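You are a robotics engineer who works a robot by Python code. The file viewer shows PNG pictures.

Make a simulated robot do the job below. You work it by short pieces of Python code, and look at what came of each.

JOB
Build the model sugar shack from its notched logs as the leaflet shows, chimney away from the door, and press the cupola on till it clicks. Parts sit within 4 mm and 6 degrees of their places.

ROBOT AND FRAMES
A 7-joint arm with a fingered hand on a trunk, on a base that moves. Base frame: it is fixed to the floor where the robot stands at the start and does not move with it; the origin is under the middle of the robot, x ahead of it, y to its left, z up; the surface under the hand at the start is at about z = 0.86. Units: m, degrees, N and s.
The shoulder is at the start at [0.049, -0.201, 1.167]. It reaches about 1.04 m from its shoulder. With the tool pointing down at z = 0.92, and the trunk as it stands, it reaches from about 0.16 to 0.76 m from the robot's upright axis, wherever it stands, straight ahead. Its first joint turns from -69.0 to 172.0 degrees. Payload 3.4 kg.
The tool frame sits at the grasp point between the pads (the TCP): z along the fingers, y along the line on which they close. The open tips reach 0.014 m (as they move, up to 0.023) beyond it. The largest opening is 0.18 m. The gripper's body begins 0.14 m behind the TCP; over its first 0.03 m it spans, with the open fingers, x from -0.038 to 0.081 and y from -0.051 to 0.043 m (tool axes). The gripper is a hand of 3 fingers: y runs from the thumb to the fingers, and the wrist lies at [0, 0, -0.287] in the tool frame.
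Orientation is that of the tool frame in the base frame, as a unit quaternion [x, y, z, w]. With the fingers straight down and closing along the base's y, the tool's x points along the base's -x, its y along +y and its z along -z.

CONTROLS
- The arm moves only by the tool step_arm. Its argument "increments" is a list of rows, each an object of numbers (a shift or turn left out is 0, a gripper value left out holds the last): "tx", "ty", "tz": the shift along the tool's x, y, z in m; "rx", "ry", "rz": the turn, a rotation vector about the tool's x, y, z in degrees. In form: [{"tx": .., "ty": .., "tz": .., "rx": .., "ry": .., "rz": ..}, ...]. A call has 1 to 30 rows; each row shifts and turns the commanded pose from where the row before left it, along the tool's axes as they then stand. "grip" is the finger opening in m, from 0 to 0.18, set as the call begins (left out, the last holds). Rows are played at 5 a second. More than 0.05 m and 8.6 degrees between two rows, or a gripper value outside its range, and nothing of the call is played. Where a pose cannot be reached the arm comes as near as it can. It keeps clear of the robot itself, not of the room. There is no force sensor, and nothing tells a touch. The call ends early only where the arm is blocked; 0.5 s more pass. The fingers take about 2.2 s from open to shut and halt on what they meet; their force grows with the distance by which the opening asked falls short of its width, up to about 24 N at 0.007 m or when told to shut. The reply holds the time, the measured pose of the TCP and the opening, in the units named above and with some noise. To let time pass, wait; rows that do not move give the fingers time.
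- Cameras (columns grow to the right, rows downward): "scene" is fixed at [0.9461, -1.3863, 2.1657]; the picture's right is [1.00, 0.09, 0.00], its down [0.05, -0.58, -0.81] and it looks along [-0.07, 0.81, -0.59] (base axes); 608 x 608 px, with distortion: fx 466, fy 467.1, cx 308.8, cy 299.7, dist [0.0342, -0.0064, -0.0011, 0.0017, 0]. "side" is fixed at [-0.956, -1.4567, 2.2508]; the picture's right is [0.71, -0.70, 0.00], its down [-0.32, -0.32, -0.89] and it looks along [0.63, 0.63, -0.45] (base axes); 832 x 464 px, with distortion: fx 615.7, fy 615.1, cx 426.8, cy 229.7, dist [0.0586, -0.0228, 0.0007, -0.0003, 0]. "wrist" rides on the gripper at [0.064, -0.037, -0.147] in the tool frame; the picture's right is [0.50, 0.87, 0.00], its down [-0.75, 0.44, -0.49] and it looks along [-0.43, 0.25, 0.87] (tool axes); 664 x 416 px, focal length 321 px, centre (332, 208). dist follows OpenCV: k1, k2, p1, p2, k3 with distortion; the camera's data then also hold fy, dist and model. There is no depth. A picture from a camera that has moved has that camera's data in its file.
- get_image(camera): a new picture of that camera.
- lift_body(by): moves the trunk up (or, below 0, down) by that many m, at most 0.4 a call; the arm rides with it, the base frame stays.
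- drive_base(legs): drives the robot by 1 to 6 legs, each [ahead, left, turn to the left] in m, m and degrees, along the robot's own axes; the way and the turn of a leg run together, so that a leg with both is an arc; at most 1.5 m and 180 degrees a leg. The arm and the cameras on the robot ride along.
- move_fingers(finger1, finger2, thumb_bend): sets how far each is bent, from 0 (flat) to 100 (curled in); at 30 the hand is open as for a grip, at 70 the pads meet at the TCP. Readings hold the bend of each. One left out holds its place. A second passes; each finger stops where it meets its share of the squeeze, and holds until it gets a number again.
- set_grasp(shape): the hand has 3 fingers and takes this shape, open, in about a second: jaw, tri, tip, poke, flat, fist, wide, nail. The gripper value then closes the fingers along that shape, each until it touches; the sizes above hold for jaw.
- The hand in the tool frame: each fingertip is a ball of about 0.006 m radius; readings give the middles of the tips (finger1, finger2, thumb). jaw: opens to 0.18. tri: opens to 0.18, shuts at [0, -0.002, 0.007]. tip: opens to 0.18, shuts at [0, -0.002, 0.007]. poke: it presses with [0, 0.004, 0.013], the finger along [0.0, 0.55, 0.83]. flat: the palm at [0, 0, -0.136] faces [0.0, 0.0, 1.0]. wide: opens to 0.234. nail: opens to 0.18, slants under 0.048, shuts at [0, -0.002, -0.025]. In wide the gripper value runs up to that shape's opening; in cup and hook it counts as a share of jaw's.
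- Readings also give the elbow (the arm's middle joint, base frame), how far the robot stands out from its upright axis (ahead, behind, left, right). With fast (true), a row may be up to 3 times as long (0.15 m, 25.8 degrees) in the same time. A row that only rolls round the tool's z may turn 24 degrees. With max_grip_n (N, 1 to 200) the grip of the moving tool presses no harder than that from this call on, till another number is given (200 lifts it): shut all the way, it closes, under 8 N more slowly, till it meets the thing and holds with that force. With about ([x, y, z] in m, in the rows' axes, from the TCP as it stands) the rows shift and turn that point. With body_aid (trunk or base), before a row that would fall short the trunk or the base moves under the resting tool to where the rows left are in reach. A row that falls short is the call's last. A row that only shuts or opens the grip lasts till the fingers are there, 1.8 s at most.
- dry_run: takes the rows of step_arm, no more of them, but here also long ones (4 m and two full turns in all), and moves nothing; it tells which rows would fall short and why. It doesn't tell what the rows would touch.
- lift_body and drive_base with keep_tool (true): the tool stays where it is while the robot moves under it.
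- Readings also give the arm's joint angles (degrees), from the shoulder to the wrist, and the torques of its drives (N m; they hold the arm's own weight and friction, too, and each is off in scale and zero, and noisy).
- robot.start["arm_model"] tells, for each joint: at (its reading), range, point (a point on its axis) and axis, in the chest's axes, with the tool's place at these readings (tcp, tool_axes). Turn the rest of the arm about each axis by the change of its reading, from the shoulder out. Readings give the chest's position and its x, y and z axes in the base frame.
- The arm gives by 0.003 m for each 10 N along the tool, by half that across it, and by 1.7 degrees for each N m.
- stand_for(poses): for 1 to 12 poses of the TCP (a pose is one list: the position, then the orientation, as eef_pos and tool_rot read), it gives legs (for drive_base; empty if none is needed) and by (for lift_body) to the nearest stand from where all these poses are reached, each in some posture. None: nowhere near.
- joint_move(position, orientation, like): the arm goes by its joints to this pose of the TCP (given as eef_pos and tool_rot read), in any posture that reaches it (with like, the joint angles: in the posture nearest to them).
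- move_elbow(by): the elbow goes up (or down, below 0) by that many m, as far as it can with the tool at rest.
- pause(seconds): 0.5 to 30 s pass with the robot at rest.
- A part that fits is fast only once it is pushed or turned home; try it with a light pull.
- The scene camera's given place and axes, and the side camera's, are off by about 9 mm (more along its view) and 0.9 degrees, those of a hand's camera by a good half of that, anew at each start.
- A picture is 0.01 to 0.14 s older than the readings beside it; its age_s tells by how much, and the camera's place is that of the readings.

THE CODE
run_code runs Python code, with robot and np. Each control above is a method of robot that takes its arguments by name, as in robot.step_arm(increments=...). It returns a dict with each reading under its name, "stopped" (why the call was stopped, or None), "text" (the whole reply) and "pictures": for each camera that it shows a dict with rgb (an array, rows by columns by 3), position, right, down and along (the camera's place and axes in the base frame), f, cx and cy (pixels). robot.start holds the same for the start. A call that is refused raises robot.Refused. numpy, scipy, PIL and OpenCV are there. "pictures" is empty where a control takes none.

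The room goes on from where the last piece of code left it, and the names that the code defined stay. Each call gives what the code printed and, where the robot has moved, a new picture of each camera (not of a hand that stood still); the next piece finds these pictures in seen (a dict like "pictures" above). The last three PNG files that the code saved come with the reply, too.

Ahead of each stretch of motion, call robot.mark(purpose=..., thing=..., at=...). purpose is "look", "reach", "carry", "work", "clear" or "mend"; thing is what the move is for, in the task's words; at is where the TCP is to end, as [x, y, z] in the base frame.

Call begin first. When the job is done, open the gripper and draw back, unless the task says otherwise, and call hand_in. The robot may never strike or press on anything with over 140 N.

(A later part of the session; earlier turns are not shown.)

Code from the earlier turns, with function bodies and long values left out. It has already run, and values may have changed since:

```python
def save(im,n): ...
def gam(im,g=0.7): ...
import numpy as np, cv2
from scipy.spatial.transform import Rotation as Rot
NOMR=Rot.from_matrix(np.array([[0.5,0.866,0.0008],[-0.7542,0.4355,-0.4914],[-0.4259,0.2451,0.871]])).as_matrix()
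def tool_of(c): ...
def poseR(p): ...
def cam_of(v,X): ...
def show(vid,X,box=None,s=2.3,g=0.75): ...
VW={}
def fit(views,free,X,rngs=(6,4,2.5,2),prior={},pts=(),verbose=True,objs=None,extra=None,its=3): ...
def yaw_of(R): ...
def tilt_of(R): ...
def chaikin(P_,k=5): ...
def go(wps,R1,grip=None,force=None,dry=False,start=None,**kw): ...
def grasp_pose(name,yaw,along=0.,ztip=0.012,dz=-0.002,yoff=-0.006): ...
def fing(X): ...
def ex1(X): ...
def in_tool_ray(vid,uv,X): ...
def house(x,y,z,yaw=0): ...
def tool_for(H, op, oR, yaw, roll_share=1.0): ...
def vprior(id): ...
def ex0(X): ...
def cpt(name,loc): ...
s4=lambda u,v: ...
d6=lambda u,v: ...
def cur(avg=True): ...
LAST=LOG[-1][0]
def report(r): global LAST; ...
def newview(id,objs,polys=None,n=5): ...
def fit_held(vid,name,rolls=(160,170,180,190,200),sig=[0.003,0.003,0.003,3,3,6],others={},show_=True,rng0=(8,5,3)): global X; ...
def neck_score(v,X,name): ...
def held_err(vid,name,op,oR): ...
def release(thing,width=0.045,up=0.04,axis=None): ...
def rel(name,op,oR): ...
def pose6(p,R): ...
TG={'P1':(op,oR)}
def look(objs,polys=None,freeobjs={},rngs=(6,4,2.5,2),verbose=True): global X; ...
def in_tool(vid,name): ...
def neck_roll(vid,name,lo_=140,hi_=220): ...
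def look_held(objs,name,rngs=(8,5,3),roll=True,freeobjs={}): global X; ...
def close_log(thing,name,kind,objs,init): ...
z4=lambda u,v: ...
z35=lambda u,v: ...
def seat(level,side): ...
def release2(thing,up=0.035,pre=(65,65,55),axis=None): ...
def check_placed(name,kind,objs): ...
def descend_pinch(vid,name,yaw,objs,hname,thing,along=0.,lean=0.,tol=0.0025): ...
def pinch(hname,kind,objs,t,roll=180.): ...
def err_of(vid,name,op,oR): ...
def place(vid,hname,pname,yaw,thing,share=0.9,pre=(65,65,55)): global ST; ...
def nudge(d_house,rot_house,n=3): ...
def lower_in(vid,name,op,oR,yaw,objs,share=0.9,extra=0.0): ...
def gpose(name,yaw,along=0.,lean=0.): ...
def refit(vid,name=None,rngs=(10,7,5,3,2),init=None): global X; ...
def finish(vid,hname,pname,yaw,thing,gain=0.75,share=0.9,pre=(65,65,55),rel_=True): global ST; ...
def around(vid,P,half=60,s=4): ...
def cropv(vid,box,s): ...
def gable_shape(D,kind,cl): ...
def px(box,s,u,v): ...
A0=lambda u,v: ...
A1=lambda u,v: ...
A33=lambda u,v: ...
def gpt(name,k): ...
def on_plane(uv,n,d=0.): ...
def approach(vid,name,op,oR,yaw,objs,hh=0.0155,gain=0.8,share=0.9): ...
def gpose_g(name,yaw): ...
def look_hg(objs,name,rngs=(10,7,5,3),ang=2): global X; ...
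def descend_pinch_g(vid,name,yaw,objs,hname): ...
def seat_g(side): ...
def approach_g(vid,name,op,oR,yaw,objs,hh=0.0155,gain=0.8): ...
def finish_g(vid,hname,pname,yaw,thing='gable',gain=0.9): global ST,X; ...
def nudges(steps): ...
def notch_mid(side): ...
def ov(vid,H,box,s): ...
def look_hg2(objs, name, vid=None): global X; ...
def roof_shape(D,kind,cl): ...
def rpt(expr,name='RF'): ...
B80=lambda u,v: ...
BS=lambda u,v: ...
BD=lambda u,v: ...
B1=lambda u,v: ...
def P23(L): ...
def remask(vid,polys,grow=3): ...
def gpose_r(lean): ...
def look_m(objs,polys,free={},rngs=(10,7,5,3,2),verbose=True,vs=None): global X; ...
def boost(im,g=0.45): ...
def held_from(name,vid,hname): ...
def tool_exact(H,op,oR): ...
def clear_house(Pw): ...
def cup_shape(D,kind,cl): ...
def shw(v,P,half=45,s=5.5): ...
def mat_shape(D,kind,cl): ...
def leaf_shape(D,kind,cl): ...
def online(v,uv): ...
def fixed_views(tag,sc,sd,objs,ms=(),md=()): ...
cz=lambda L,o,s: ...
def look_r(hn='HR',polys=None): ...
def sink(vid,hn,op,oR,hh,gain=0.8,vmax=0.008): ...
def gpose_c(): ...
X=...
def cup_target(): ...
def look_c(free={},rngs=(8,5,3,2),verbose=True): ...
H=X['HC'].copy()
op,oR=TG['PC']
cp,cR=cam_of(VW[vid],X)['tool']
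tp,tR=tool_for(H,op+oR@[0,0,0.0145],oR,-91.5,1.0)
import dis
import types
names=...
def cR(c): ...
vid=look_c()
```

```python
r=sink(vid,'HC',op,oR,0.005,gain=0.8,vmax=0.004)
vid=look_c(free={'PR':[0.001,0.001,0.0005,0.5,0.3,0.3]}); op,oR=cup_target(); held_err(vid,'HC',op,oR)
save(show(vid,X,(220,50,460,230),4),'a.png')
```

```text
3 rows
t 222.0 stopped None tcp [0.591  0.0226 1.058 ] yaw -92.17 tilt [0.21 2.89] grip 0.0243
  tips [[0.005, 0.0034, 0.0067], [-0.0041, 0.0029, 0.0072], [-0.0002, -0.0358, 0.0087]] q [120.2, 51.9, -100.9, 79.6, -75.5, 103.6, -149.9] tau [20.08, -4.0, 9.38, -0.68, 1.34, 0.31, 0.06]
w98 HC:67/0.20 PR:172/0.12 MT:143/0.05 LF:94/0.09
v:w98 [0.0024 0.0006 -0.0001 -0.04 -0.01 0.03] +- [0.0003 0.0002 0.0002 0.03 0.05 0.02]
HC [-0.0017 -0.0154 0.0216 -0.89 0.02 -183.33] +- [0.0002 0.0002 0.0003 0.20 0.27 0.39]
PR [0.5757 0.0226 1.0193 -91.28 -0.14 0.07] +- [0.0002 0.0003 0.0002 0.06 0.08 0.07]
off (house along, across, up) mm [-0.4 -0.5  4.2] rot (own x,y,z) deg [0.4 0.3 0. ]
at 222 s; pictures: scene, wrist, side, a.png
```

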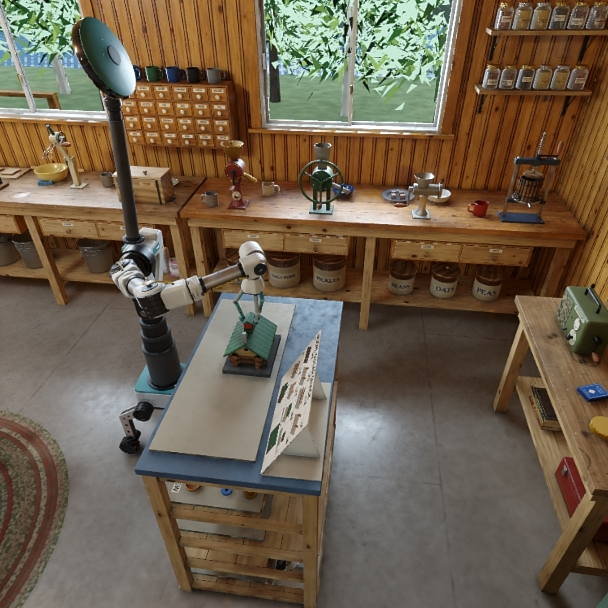

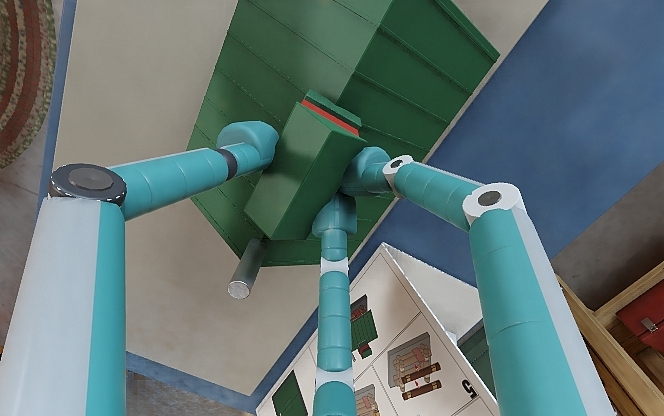

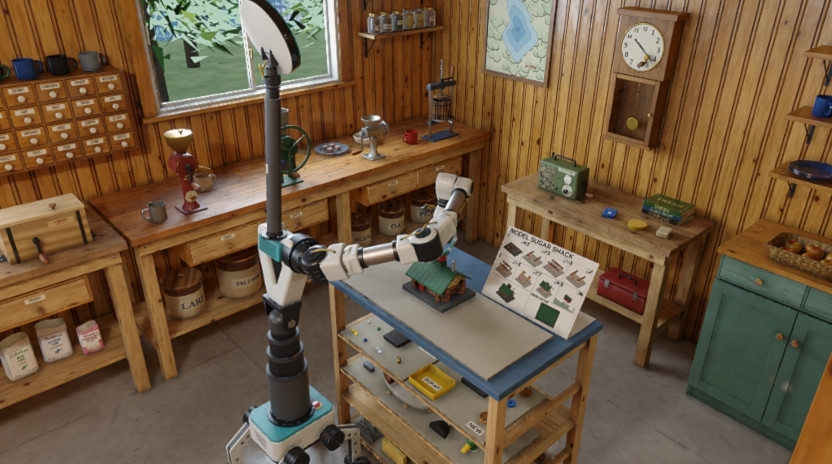

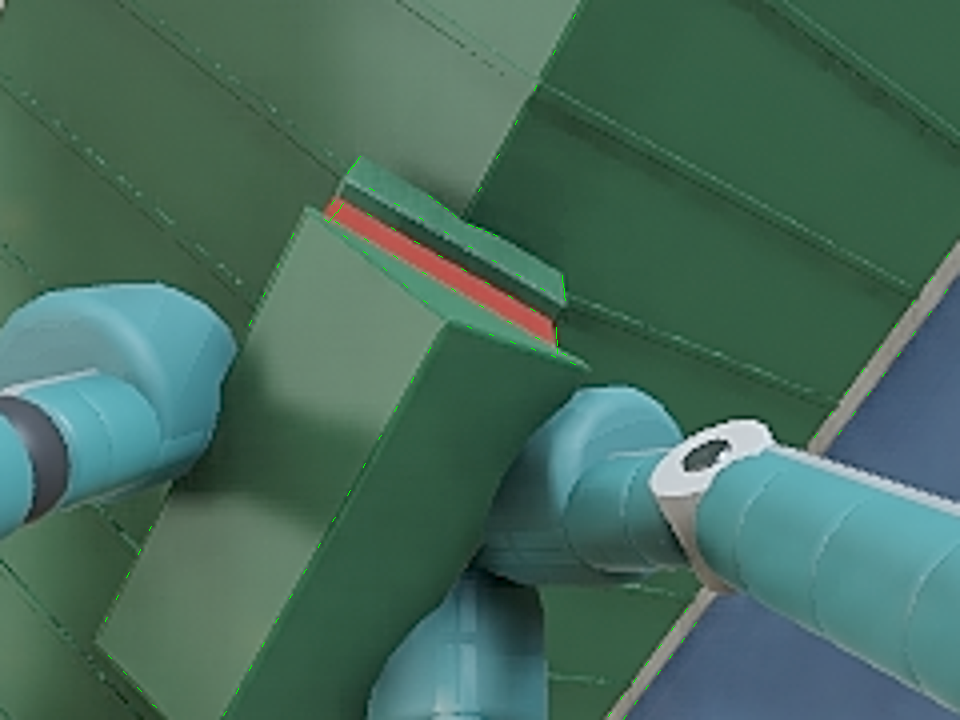

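```python
print(LAST['text'][:1500])
p_,R_=cur()
robot.mark(purpose='work',thing='cupola',at=(p_-[0,0,0.0045]).tolist())
r=nudges([([0,0,-0.008],[0,0,0],4)])
vid=look_c(free={'PR':[0.001,0.001,0.0005,0.5,0.3,0.3]}); op,oR=cup_target(); held_err(vid,'HC',op,oR)
save(show(vid,X,(220,50,460,230),4),'a.png')
```

```text
time: 222.0
eef_pos: [0.5918, 0.0225, 1.0581]
tool_rot: [0.72, 0.694, -0.017, -0.019]
grip_width: 0.0243
shape: fingers
bend: [70.0, 70.0, 59.0]
fingertips: [[0.005, 0.0034, 0.0067], [-0.0041, 0.0029, 0.0072], [-0.0002, -0.0358, 0.0087]]
joint angles: [120.2, 51.9, -100.9, 79.6, -75.5, 103.6, -149.9]
joint torques: [20.08, -4.0, 9.38, -0.68, 1.34, 0.31, 0.06]
elbow: [0.3107, -0.164, 1.2724]
joints allow a turn about the tool's z of: [330.0, -20.0]
trunk travel left (down, up): [-0.275, 0.267]
robot x, y, heading: [0.0202, 0.3199, -0.1]
stands out: [0.665, 0.273, 0.257, 0.565]
chest position: [0.0517, 0.3149, 1.1679]
chest axes: [[0.995, 0.0024, -0.0997], [-0.0019, 1.0, 0.005], [0.0997, -0.0048, 0.995]]
t 223.1 stopped None tcp [0.5905 0.0233 1.052 ] yaw -92.16 tilt [0.21 2.56] grip 0.0243
  tips [[0.005, 0.0034, 0.0067], [-0.0041, 0.0029, 0.0072], [-0.0002, -0.0358, 0.0087]] q [119.7, 52.3, -100.8, 80.3, -75.8, 103.0, -149.7] tau [16.15, -5.07, 7.79, 0.05, 1.6, 0.74, 0.14]
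w99 HC:69/0.24 PR:170/0.13 MT:146/0.06 LF:94/0.09
v:w99 [0.0015 -0.0001 0.0012 -0.02 0.03 0.02] +- [0.0003 0.0002 0.0002 0.03 0.05 0.02]
HC [-0.0017 -0.0153 0.0217 -0.72 0.29 -183.98] +- [0.0002 0.0002 0.0004 0.21 0.27 0.38]
PR [0.5748 0.0229 1.0194 -91.45 -0.14 0.26] +- [0.0002 0.0003 0.0002 0.06 0.08 0.08]
off (house along, across, up) mm [-0.3 -0.6 -0.4] rot (own x,y,z) deg [1.1 0.6 0. ]
at 223 s; pictures: scene, wrist, side, a.png
```

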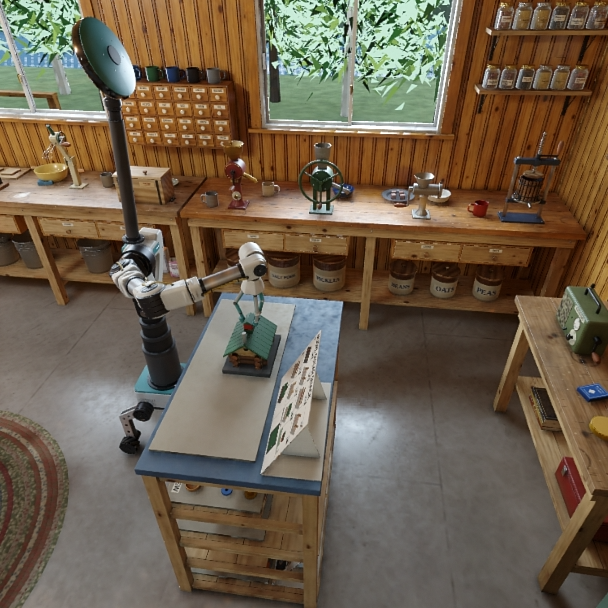

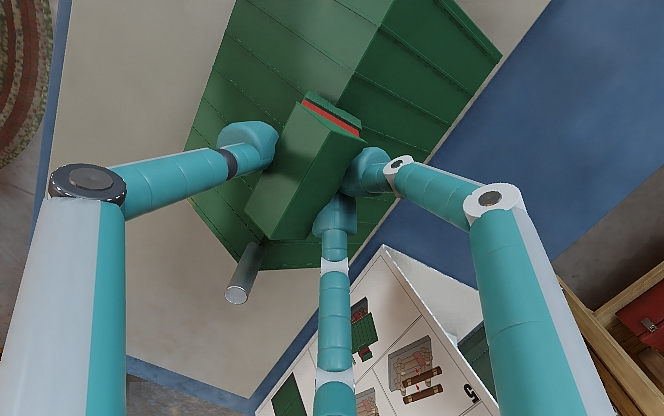

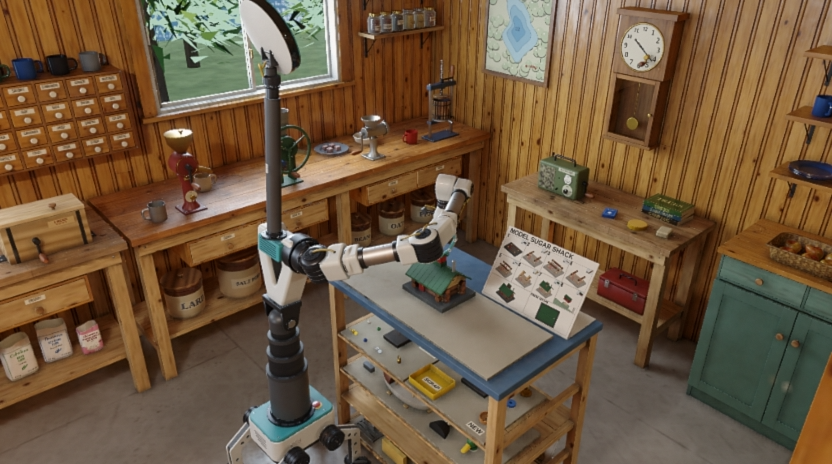

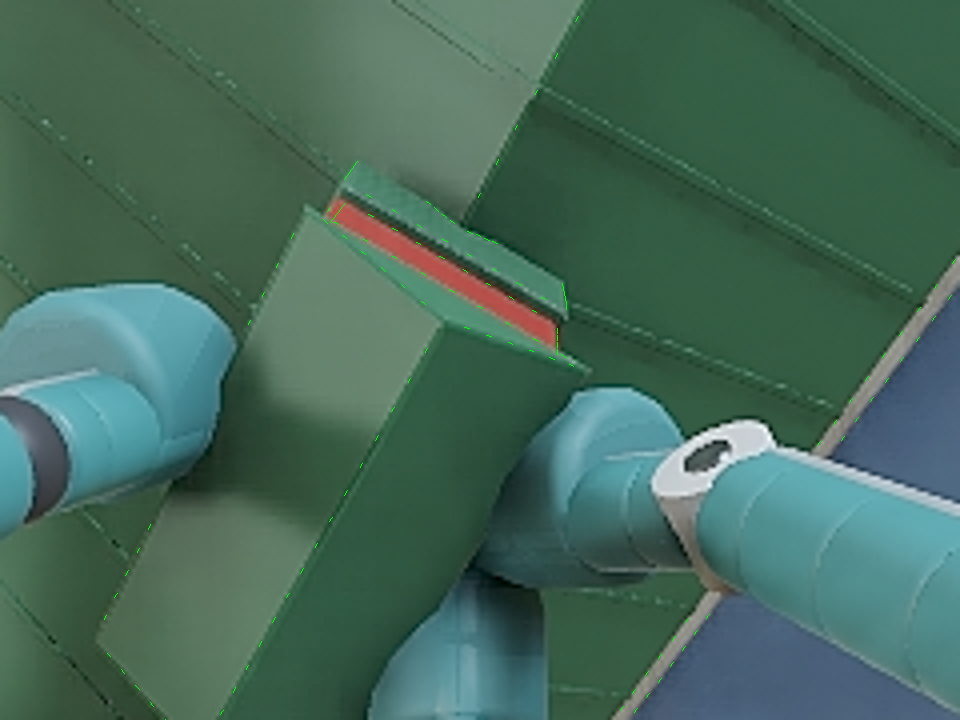

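```python
r=nudges([([0,0,-0.005],[0,0,0],3)])
vid=look_c(free={'PR':[0.001,0.001,0.0005,0.5,0.3,0.3]}); op,oR=cup_target(); held_err(vid,'HC',op,oR)
save(show(vid,X,(220,50,460,230),4),'a.png')
```

```text
t 224.3 stopped None tcp [0.5913 0.0231 1.0493] yaw -92.18 tilt [0.14 2.61] grip 0.0244
  tips [[0.0039, 0.0021, 0.0059], [-0.0037, 0.0024, 0.0066], [0.0003, -0.037, 0.0084]] q [119.3, 52.3, -100.8, 80.2, -75.9, 102.7, -149.8] tau [12.63, -4.39, 4.84, 1.11, 1.53, 0.99, 0.08]
w100 HC:62/0.37 PR:164/0.12 MT:146/0.07 LF:94/0.10
v:w100 [0.0023 0.0015 0.0002 0.09 -0.01 0.07] +- [0.0003 0.0002 0.0002 0.03 0.05 0.02]
HC [-0.0021 -0.0166 0.0205 -0.68 0.83 -184.65] +- [0.0004 0.0002 0.0006 0.20 0.58 0.41]
PR [0.5747 0.0231 1.0190 -91.57 -0.23 0.35] +- [0.0002 0.0003 0.0002 0.06 0.08 0.07]
off (house along, across, up) mm [-0.3 -1.  -2.3] rot (own x,y,z) deg [1.7 1.2 0.1]
at 224 s; pictures: scene, wrist, side, a.png
```

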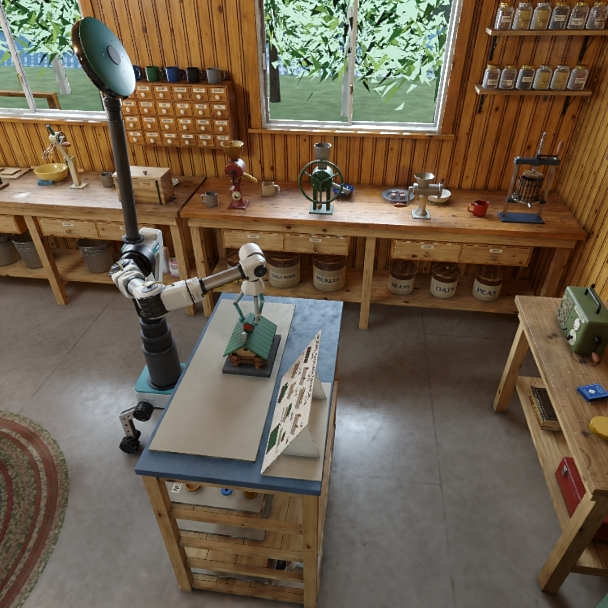

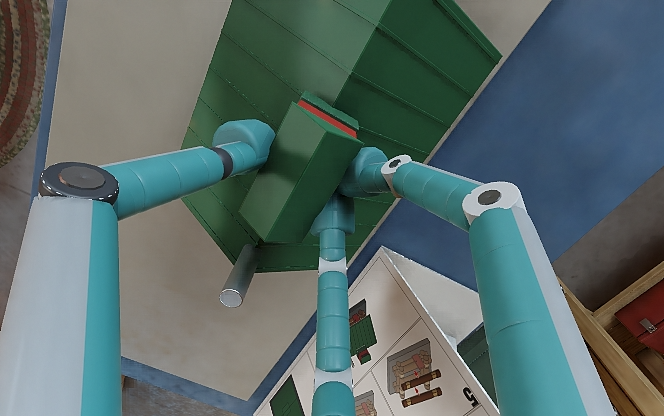

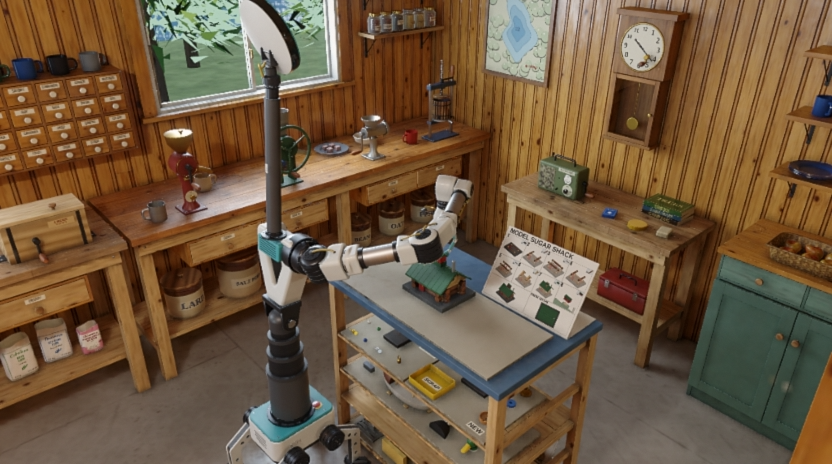

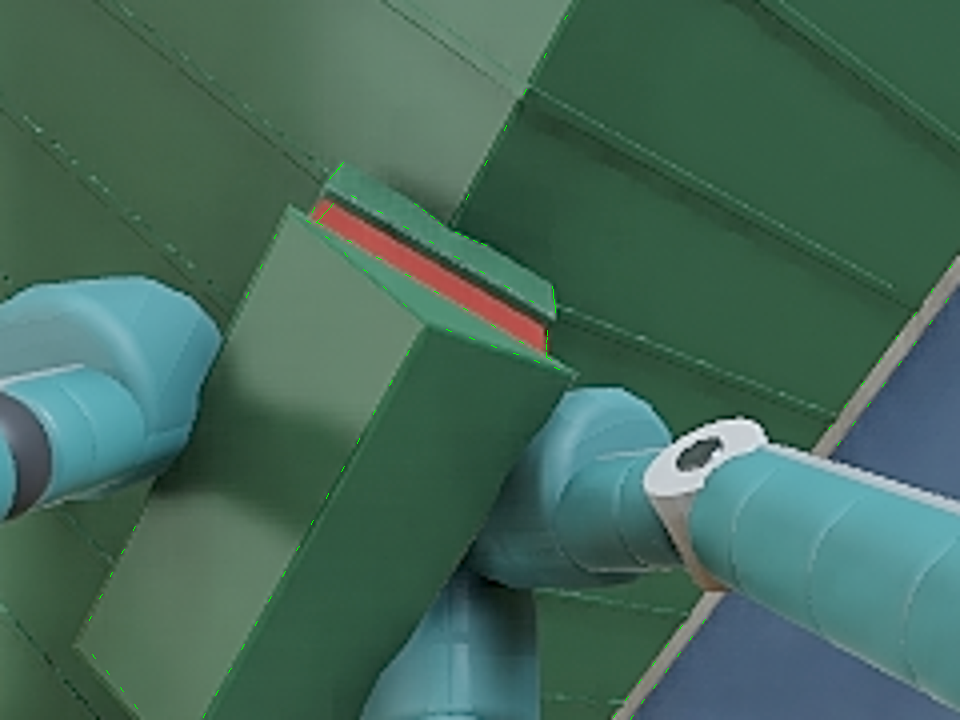

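```python
print(VW['w100'].keys())
def crop_of(vid_,box,s):
    v=VW[vid_]
    for k in ('rgb','img','im'):
        if k in v: im=v[k]; break
    else: im=v['c']['rgb']
    im=np.asarray(im)
    return cv2.resize(im[box[1]:box[3],box[0]:box[2]],None,fx=s,fy=s,interpolation=cv2.INTER_CUBIC)
try:
    ims=[crop_of(v_,(285,80,375,150),7) for v_ in ('w97','w98','w99','w100')]
    im=np.vstack([np.hstack(ims[:2]),np.hstack(ims[2:])])
    print(im.dtype,im.shape)
    save(gam(np.clip(im,0,255).astype(np.uint8)),'a.png')
except Exception as e: print(e)
for v_ in ('w100',):
    for it in range(3):
        X=fit([v_],{'HC':[0.004,0.004,0.004,3,3,3]},X,rngs=(4,3,2),verbose=True)
    held_err(v_,'HC',op,oR)
```

```text
dict_keys(['c', 'id', 'objs', 'type', 'lab', 'mask'])
uint8 (980, 1260, 3)
w100 HC:69/0.21 PR:164/0.11 MT:146/0.07 LF:94/0.10
HC [-0.0021 -0.0165 0.0183 -0.61 0.25 -185.07] +- [0.0002 0.0002 0.0004 0.20 0.28 0.40]
w100 HC:72/0.23 PR:164/0.11 MT:146/0.07 LF:94/0.10
HC [-0.0020 -0.0165 0.0182 -0.63 0.25 -185.06] +- [0.0002 0.0002 0.0004 0.20 0.27 0.40]
w100 HC:72/0.23 PR:164/0.11 MT:146/0.07 LF:94/0.10
HC [-0.0020 -0.0165 0.0182 -0.63 0.25 -185.06] +- [0.0002 0.0002 0.0004 0.20 0.27 0.40]
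off (house along, across, up) mm [-0.2 -1.2 -0.1] rot (own x,y,z) deg [2.1 0.6 0.1]
at 224 s; pictures: a.png
```

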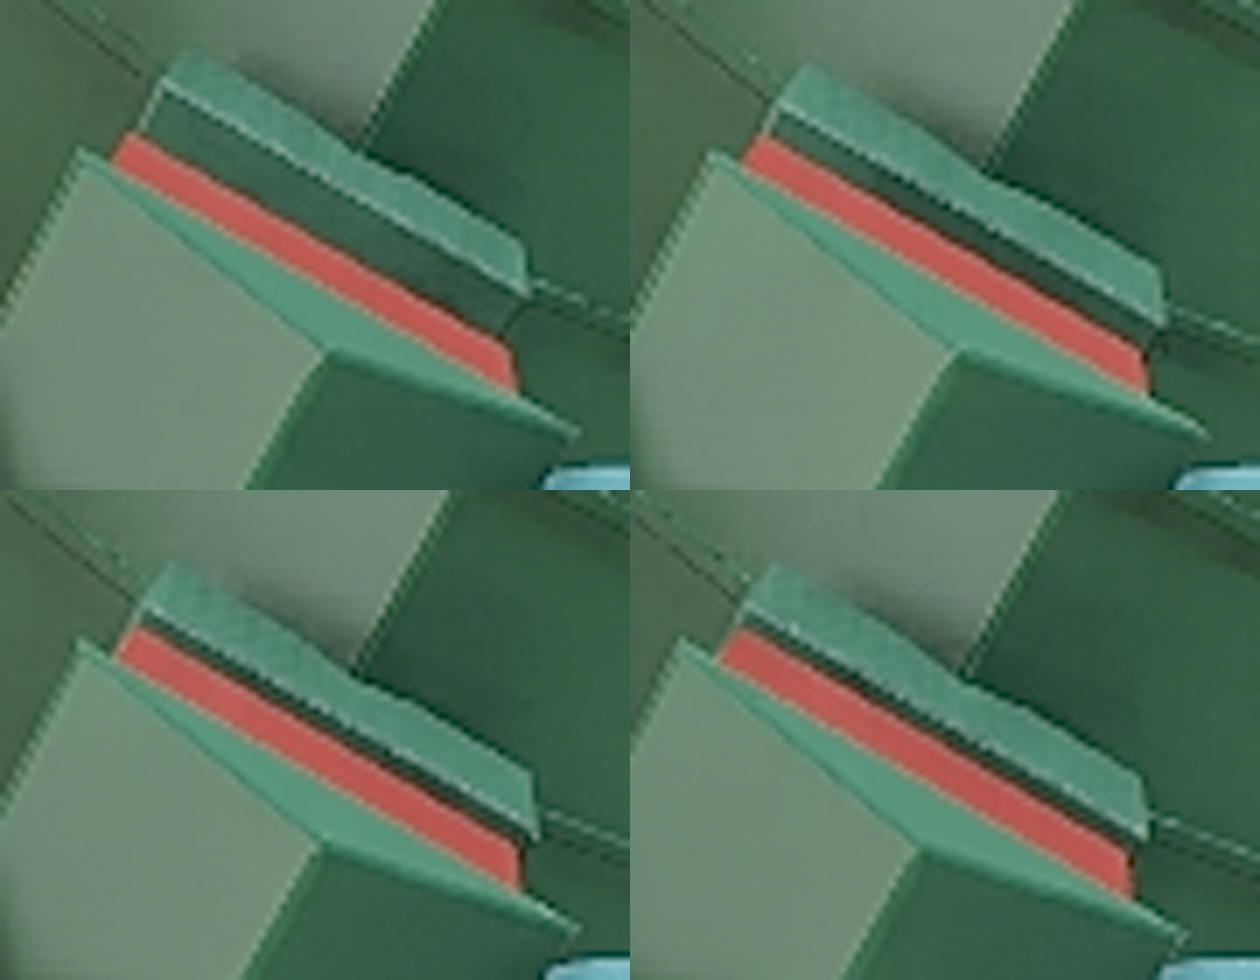

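```python
r=robot.move_fingers(thumb_bend=64); report(r); print(r['bend'])
def look_c2():
    global X,op,oR
    v_=look_c(free={'PR':[0.001,0.001,0.0005,0.5,0.3,0.3],'HC':[0.003,0.003,0.004,3,3,3]},verbose=False)
    for it in range(2):
        X=fit([v_],{'HC':[0.004,0.004,0.004,3,3,3]},X,rngs=(4,3,2),verbose=(it==1))
    op,oR=cup_target(); print('PR',np.round(X['PR'],4)); held_err(v_,'HC',op,oR); return v_
vid=look_c2()
save(show(vid,X,(220,50,460,230),4),'a.png')
```

```text
t 225.2 stopped None tcp [0.5907 0.0238 1.0491] yaw -92.14 tilt [0.26 2.66] grip 0.0252
  tips [[0.0039, 0.0021, 0.0059], [-0.0037, 0.0024, 0.0066], [0.0001, -0.0385, 0.0097]] q [119.3, 52.3, -100.8, 80.3, -75.9, 102.7, -149.8] tau [13.72, -3.72, 5.31, 0.82, 1.41, 1.06, 0.08]
[71.0, 70.0, 59.0]
w101 HC:70/0.20 PR:167/0.13 MT:146/0.05 LF:94/0.08
HC [-0.0022 -0.0165 0.0176 -0.73 0.29 -184.76] +- [0.0002 0.0002 0.0003 0.21 0.27 0.39]
PR [ 5.74300e-01  2.30000e-02  1.01920e+00 -9.15485e+01 -1.87400e-01
  4.21000e-01]
off (house along, across, up) mm [-0.2 -0.9 -0.2] rot (own x,y,z) deg [1.7 0.7 0.1]
at 225 s; pictures: scene, wrist, side, a.png
```

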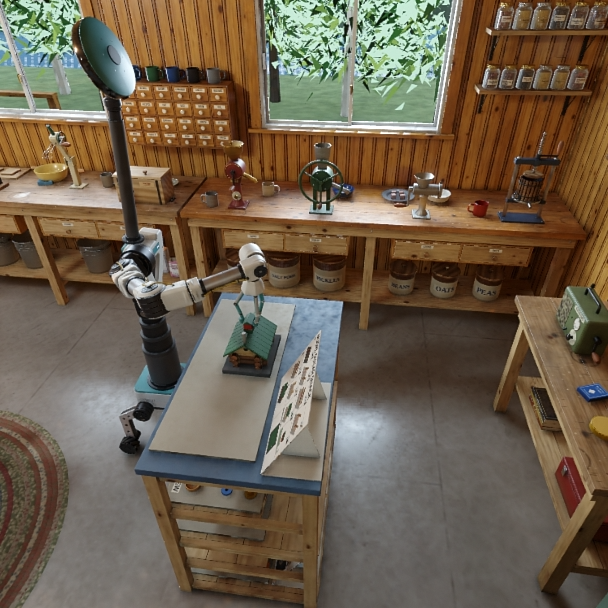

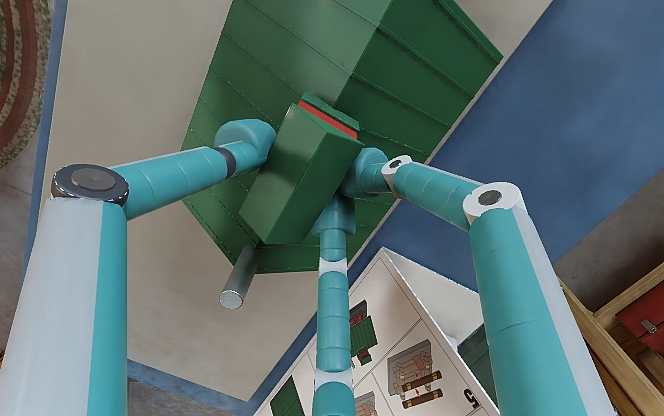

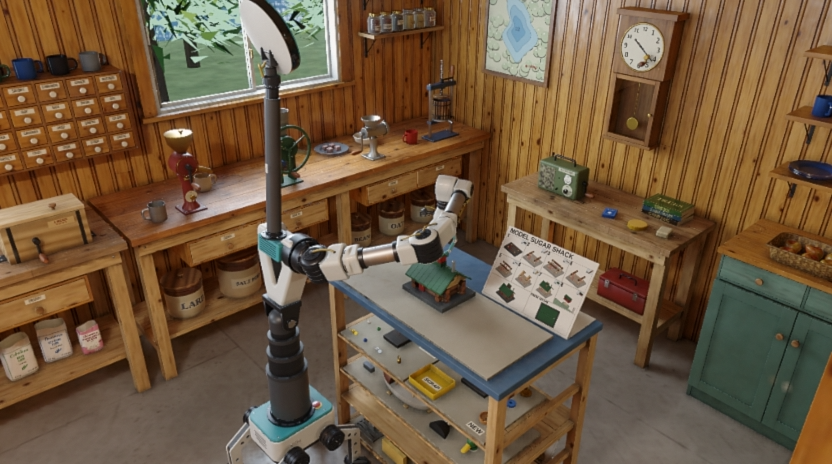

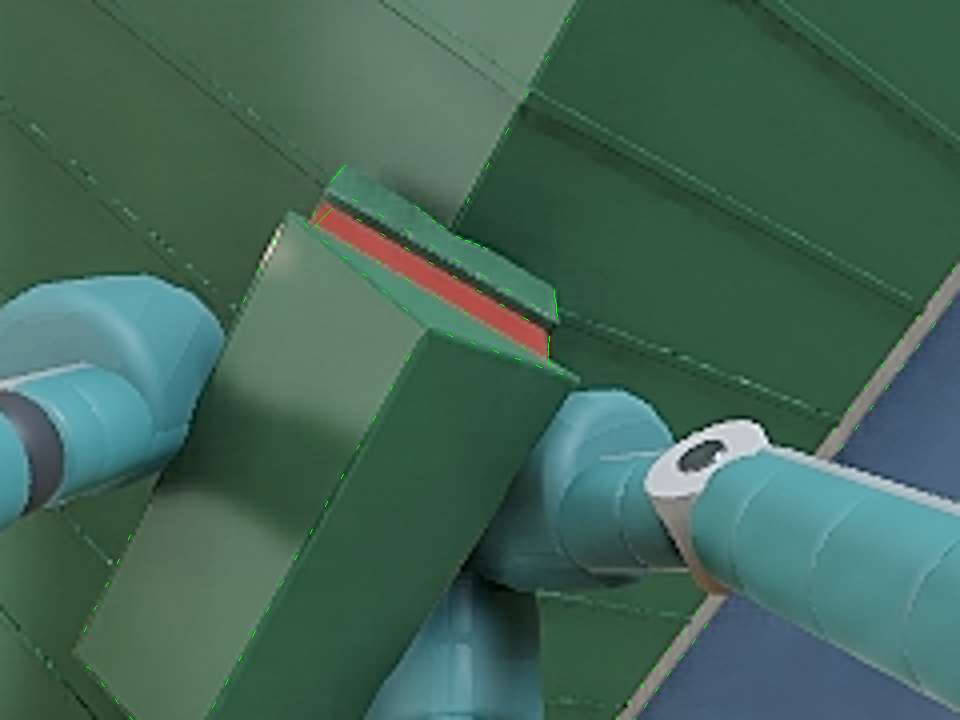

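```python
r=nudges([([0,0,-0.004],[0,0,0],2)])
vid=look_c2()
ims=[crop_of(v_,(285,80,375,150),7) for v_ in ('w99','w100','w101',vid)]
save(gam(np.vstack([np.hstack(ims[:2]),np.hstack(ims[2:])])),'a.png')
```

```text
t 226.1 stopped None tcp [0.5911 0.0242 1.0447] yaw -92.18 tilt [0.28 2.77] grip 0.0249
  tips [[0.0039, 0.0021, 0.0059], [-0.0037, 0.0024, 0.0066], [-0.0002, -0.0378, 0.0118]] q [118.9, 52.4, -100.9, 80.4, -76.0, 102.3, -149.7] tau [13.66, -3.55, 5.81, 0.96, 1.34, 0.85, 0.12]
w102 HC:72/0.24 PR:166/0.12 MT:151/0.05 LF:92/0.08
HC [-0.0026 -0.0171 0.0134 -0.75 0.36 -184.70] +- [0.0002 0.0002 0.0003 0.19 0.26 0.36]
PR [ 5.74500e-01  2.31000e-02  1.01910e+00 -9.15654e+01 -1.71900e-01
  3.34800e-01]
off (house along, across, up) mm [-0.1 -0.8  0.1] rot (own x,y,z) deg [1.6 0.7 0.2]
at 226 s; pictures: scene, wrist, side, a.png
```

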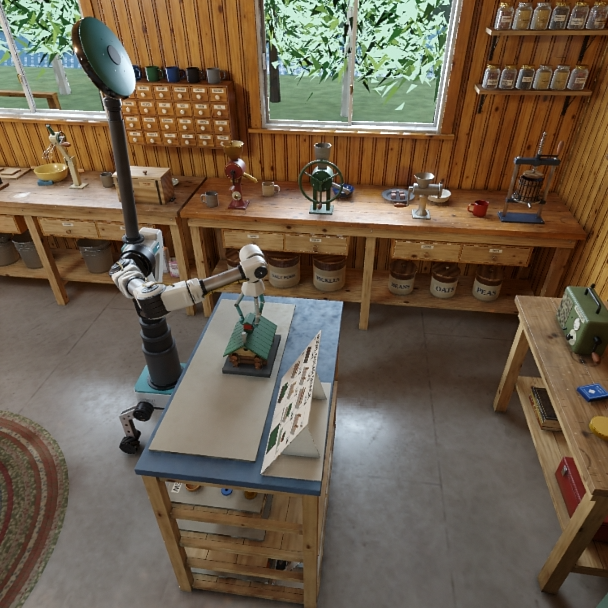

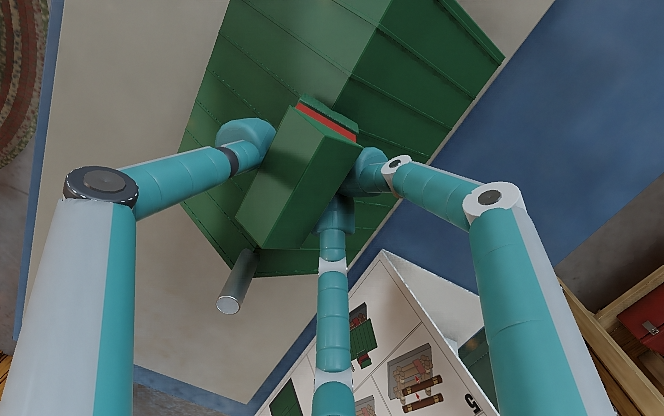

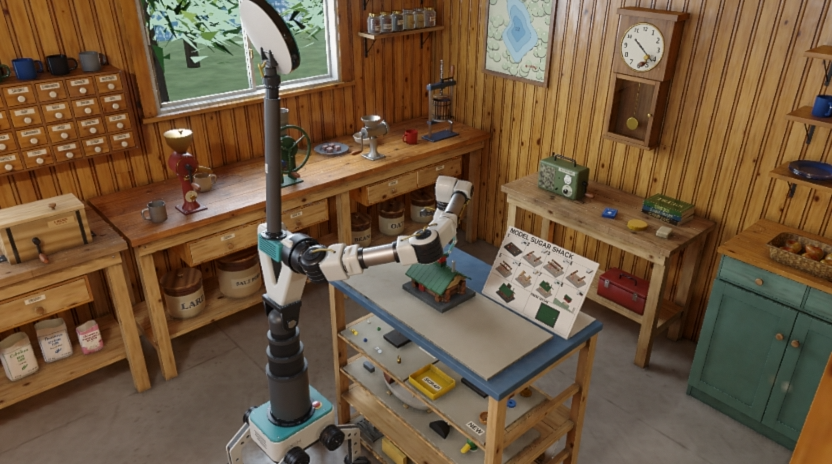

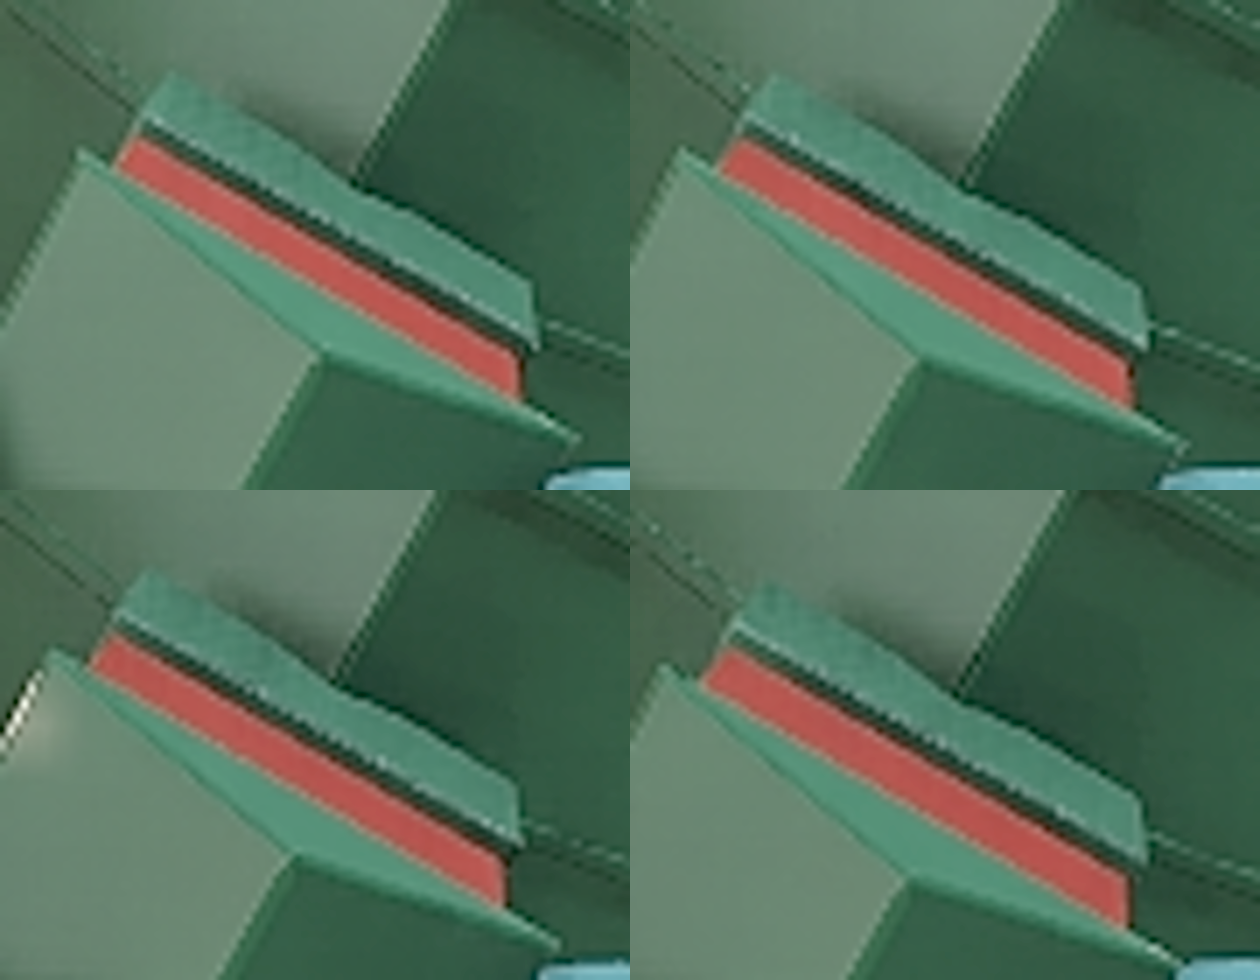

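```python
p_,R_=cur()
robot.mark(purpose='work',thing='cupola',at=(p_+[0,0,0.004]).tolist())
PR0=X['PR'].copy()
r=nudges([([0,0,0.007],[0,0,0],4)])
def look_c3():
    global X,op,oR
    v_=look_c(free={'PR':[0.002,0.002,0.003,1,1.5,1.5],'HC':[0.003,0.003,0.004,3,3,3]},verbose=False)
    for it in range(2):
        X=fit([v_],{'HC':[0.004,0.004,0.004,3,3,3],'PR':[0.002,0.002,0.003,1,1.5,1.5],'v:'+v_:[0.003,0.003,0.003,0.06,0.06,0.06]},X,rngs=(4,3,2),prior={'v:'+v_:vprior(v_)},verbose=(it==1))
    op,oR=cup_target(); print('PR moved',np.round((X['PR']-PR0)*[1000,1000,1000,1,1,1],2)); held_err(v_,'HC',op,oR); return v_
vid=look_c3()
ims=[crop_of(v_,(285,80,375,150),7) for v_ in ('w102',vid)]
save(gam(np.hstack(ims)),'a.png')
```

```text
t 227.3 stopped None tcp [0.59   0.0243 1.0466] yaw -92.14 tilt [0.08 2.95] grip 0.025
  tips [[0.0038, 0.0007, 0.0062], [-0.0042, 0.001, 0.0071], [0.0001, -0.0391, 0.0118]] q [119.1, 52.3, -100.7, 80.5, -76.0, 102.8, -149.4] tau [20.85, -4.39, 9.98, -0.75, 1.43, 0.17, 0.1]
w103 HC:74/0.19 PR:158/0.15 MT:137/0.06 LF:93/0.10
HC [-0.0025 -0.0180 0.0135 -0.71 0.33 -186.09] +- [0.0002 0.0002 0.0003 0.18 0.26 0.36]
PR [0.5728 0.0230 1.0206 -91.52 -0.11 1.56] +- [0.0002 0.0003 0.0002 0.06 0.09 0.08]
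v:w103 [0.0021 0.0012 0.0001 0.06 -0.01 -0.03] +- [0.0003 0.0002 0.0002 0.03 0.05 0.02]
PR moved [-1.71 -0.11  1.46  0.05  0.07  1.23]
off (house along, across, up) mm [-0.1 -0.9  0.1] rot (own x,y,z) deg [1.6 0.5 0. ]
at 227 s; pictures: scene, wrist, side, a.png
```

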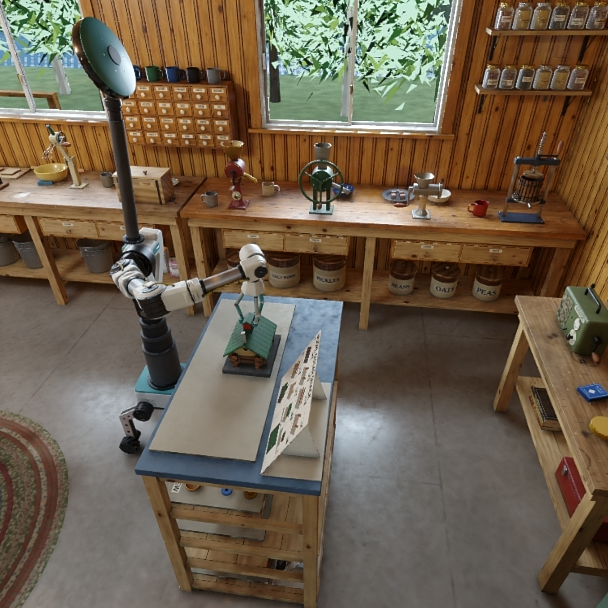

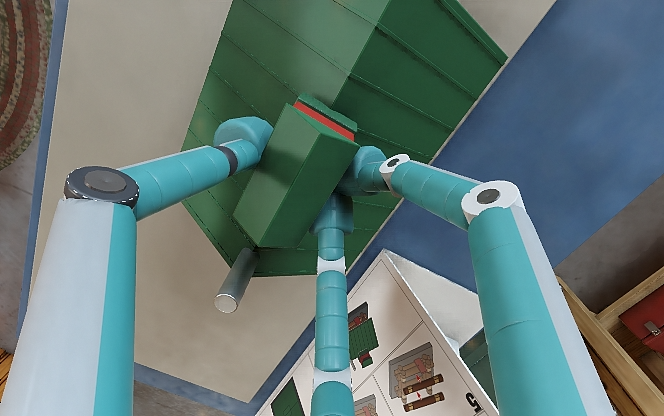

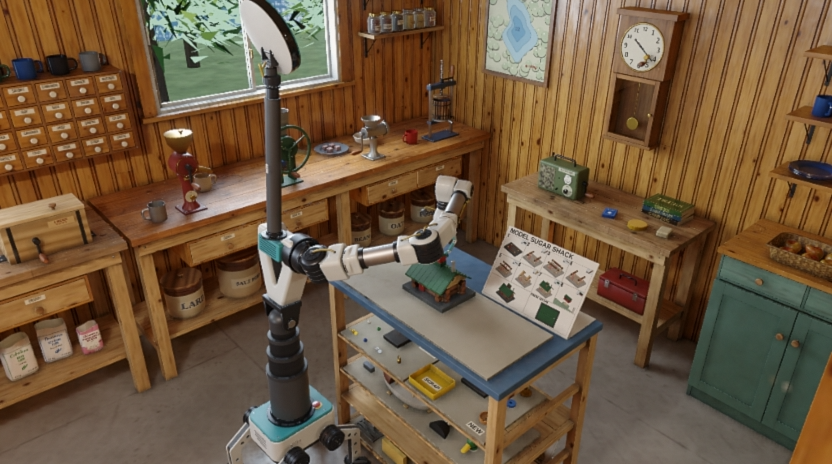

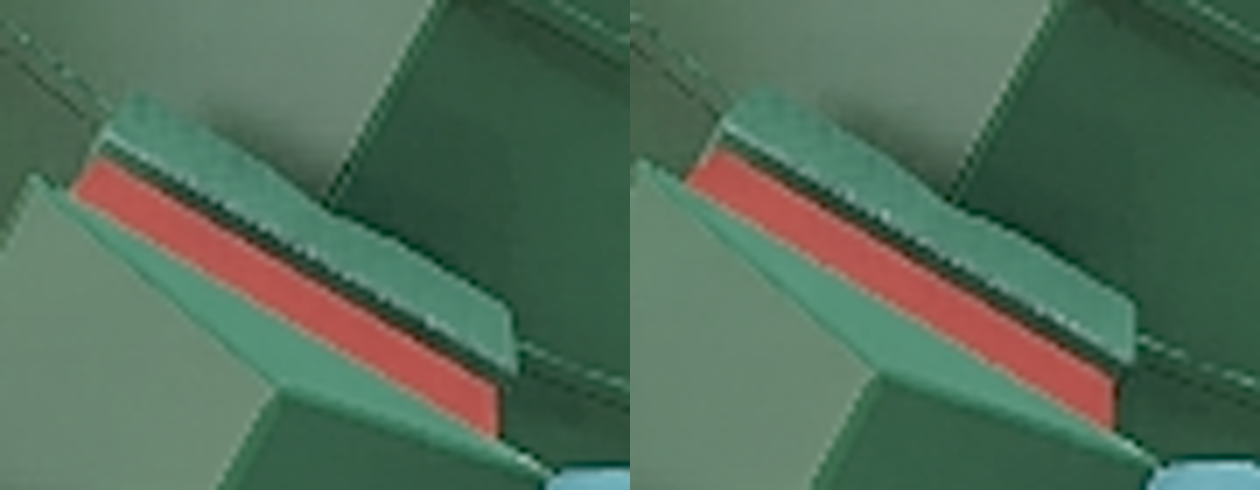

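```python
PRT=np.array([0.5760,0.0223,1.0193,-91.4,-0.2,0.0])
def tool_for_roof(v_,dz):
    tp_,tR_=cam_of(VW[v_],X)['tool']; Rr=poseR(X['PR']); Rt=poseR(PRT); D=Rt@Rr.T
    return tp_,tR_,PRT[:3]+[0,0,dz]+D@(tp_-X['PR'][:3]),D@tR_
a_,aR_,b_,bR_=tool_for_roof(vid,0.0045)
print(np.round((b_-a_)*1000,1),np.round(Rot.from_matrix(bR_@aR_.T).as_rotvec(degrees=True),2))
r=go([b_],bR_,start=(a_,aR_),vmax=0.002,v0=0.0015,v1=0.0015,acc=0.001)
vid=look_c3()
ims=[crop_of(v_,(285,80,375,150),7) for v_ in ('w103',vid)]
save(gam(np.hstack(ims)),'a.png')
```

```text
[ 3.9 -0.6  2.7] [-0.05  1.56  0.12]
3 rows
t 228.3 stopped None tcp [0.5925 0.0237 1.0485] yaw -92.18 tilt [0.18 4.37] grip 0.025
  tips [[0.0046, 0.0002, 0.006], [-0.0037, 0.0001, 0.0066], [0.0001, -0.0391, 0.0118]] q [118.8, 51.2, -100.8, 78.2, -75.5, 104.1, -150.6] tau [22.06, -4.05, 10.47, -2.06, 1.25, 0.07, 0.03]
w104 HC:71/0.25 PR:165/0.11 MT:145/0.05 LF:92/0.09
HC [-0.0023 -0.0186 0.0134 -0.62 0.88 -186.50] +- [0.0002 0.0003 0.0004 0.19 0.26 0.46]
PR [0.5739 0.0218 1.0228 -91.59 0.22 0.31] +- [0.0002 0.0003 0.0002 0.06 0.08 0.08]
v:w104 [0.0027 -0.0003 -0.0003 -0.01 -0.01 0.04] +- [0.0003 0.0003 0.0002 0.03 0.05 0.02]
PR moved [-0.61 -1.33  3.63 -0.03  0.4  -0.02]
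off (house along, across, up) mm [-0.  -0.9  0.5] rot (own x,y,z) deg [ 1.8  0.7 -0. ]
at 228 s; pictures: scene, wrist, side, a.png
```

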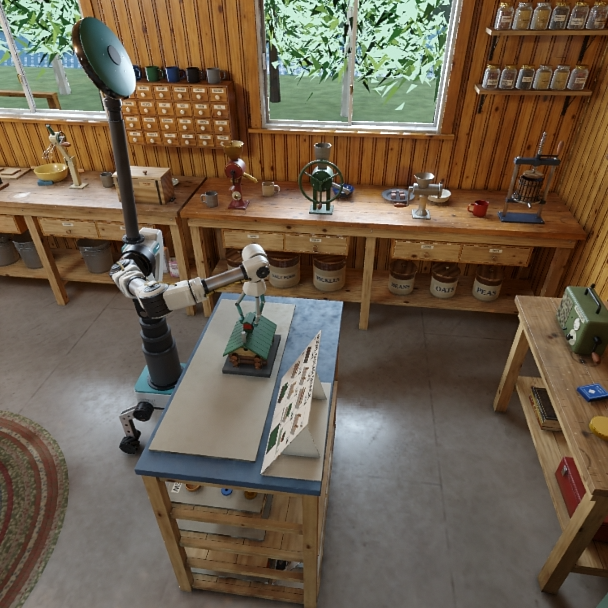

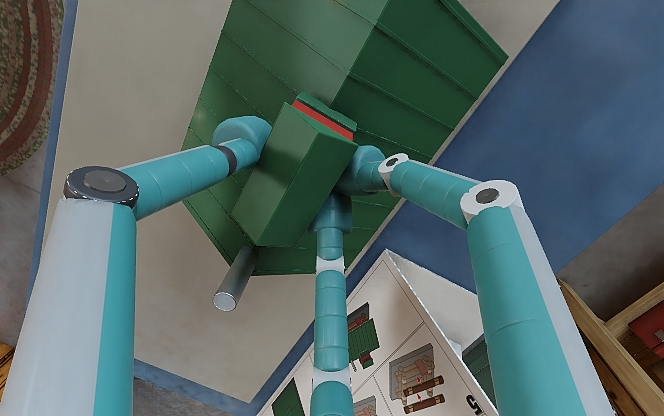

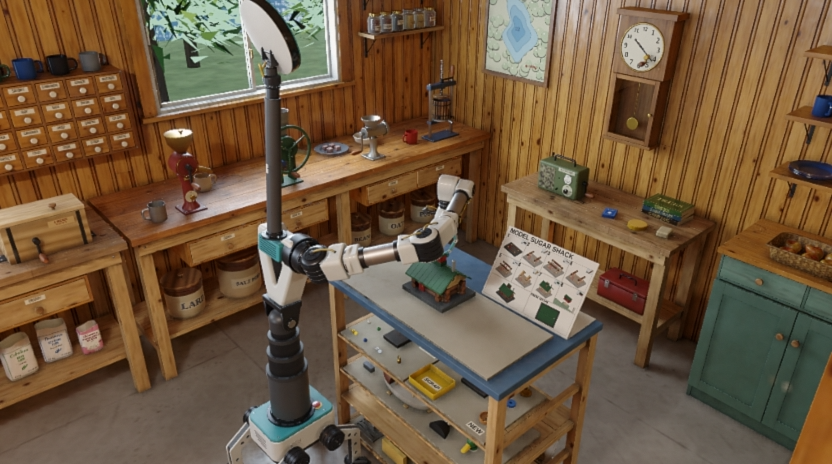

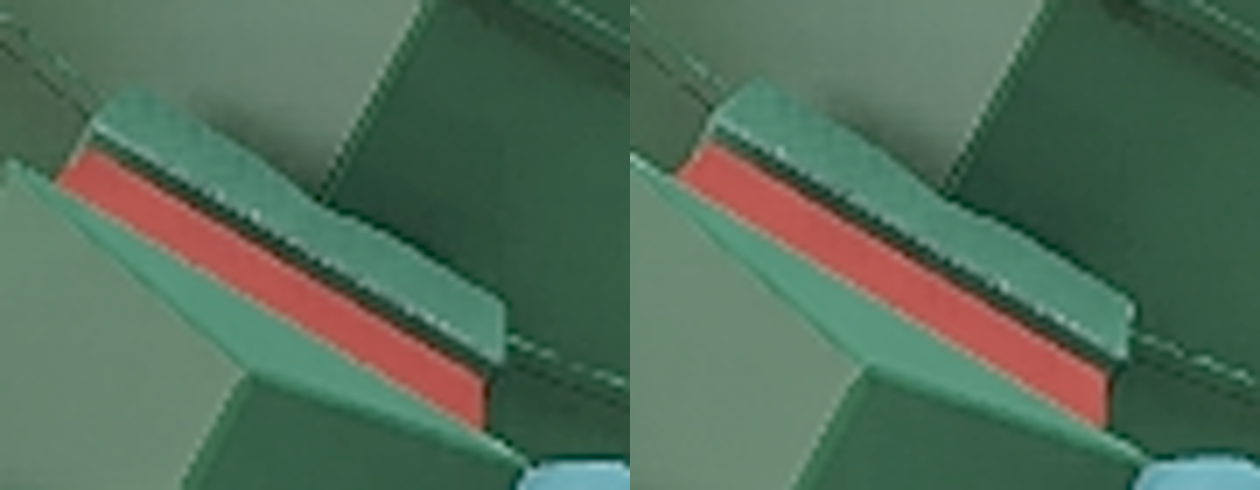

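```python
a_,aR_,b_,bR_=tool_for_roof(vid,-0.0004)
print(np.round((b_-a_)*1000,1),np.round(Rot.from_matrix(bR_@aR_.T).as_rotvec(degrees=True),2))
robot.mark(purpose='carry',thing='roof with cupola',at=b_.tolist())
mid=np.array([b_[0],b_[1],a_[2]-0.0015])
r=go([mid,b_],bR_,start=(a_,aR_),vmax=0.002,v0=0.0015,v1=0.0012,acc=0.001)
vid=look_c3()
print(X['plate'])
```

```text
[ 2.3  0.8 -4. ] [-0.42  0.32  0.19]
3 rows
t 229.3 stopped None tcp [0.5962 0.0237 1.0451] yaw -92.15 tilt [-0.36  4.91] grip 0.025
  tips [[0.0046, 0.0002, 0.006], [-0.0038, -0.0003, 0.006], [-0.0001, -0.0402, 0.0123]] q [118.7, 50.2, -102.1, 77.1, -75.3, 103.7, -151.0] tau [20.16, -4.59, 9.25, -1.93, 0.77, -0.24, 0.0]
w105 HC:74/0.32 PR:168/0.14 MT:144/0.05 LF:92/0.10
HC [-0.0023 -0.0190 0.0134 -0.59 0.98 -185.94] +- [0.0002 0.0003 0.0004 0.22 0.26 0.40]
PR [0.5762 0.0225 1.0199 -91.57 -0.13 -0.70] +- [0.0002 0.0003 0.0002 0.05 0.08 0.08]
v:w105 [0.0016 0.0007 -0.0001 0.04 -0.01 0.00] +- [0.0003 0.0003 0.0002 0.03 0.05 0.02]
PR moved [ 1.74 -0.58  0.76 -0.    0.04 -1.03]
off (house along, across, up) mm [-0.1 -0.8  0.3] rot (own x,y,z) deg [ 1.8  0.7 -0.1]
[5.77317650e-01 2.14961270e-02 8.95999413e-01 8.83836111e+01
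 0.00000000e+00 0.00000000e+00]
at 229 s; pictures: scene, wrist, side
```

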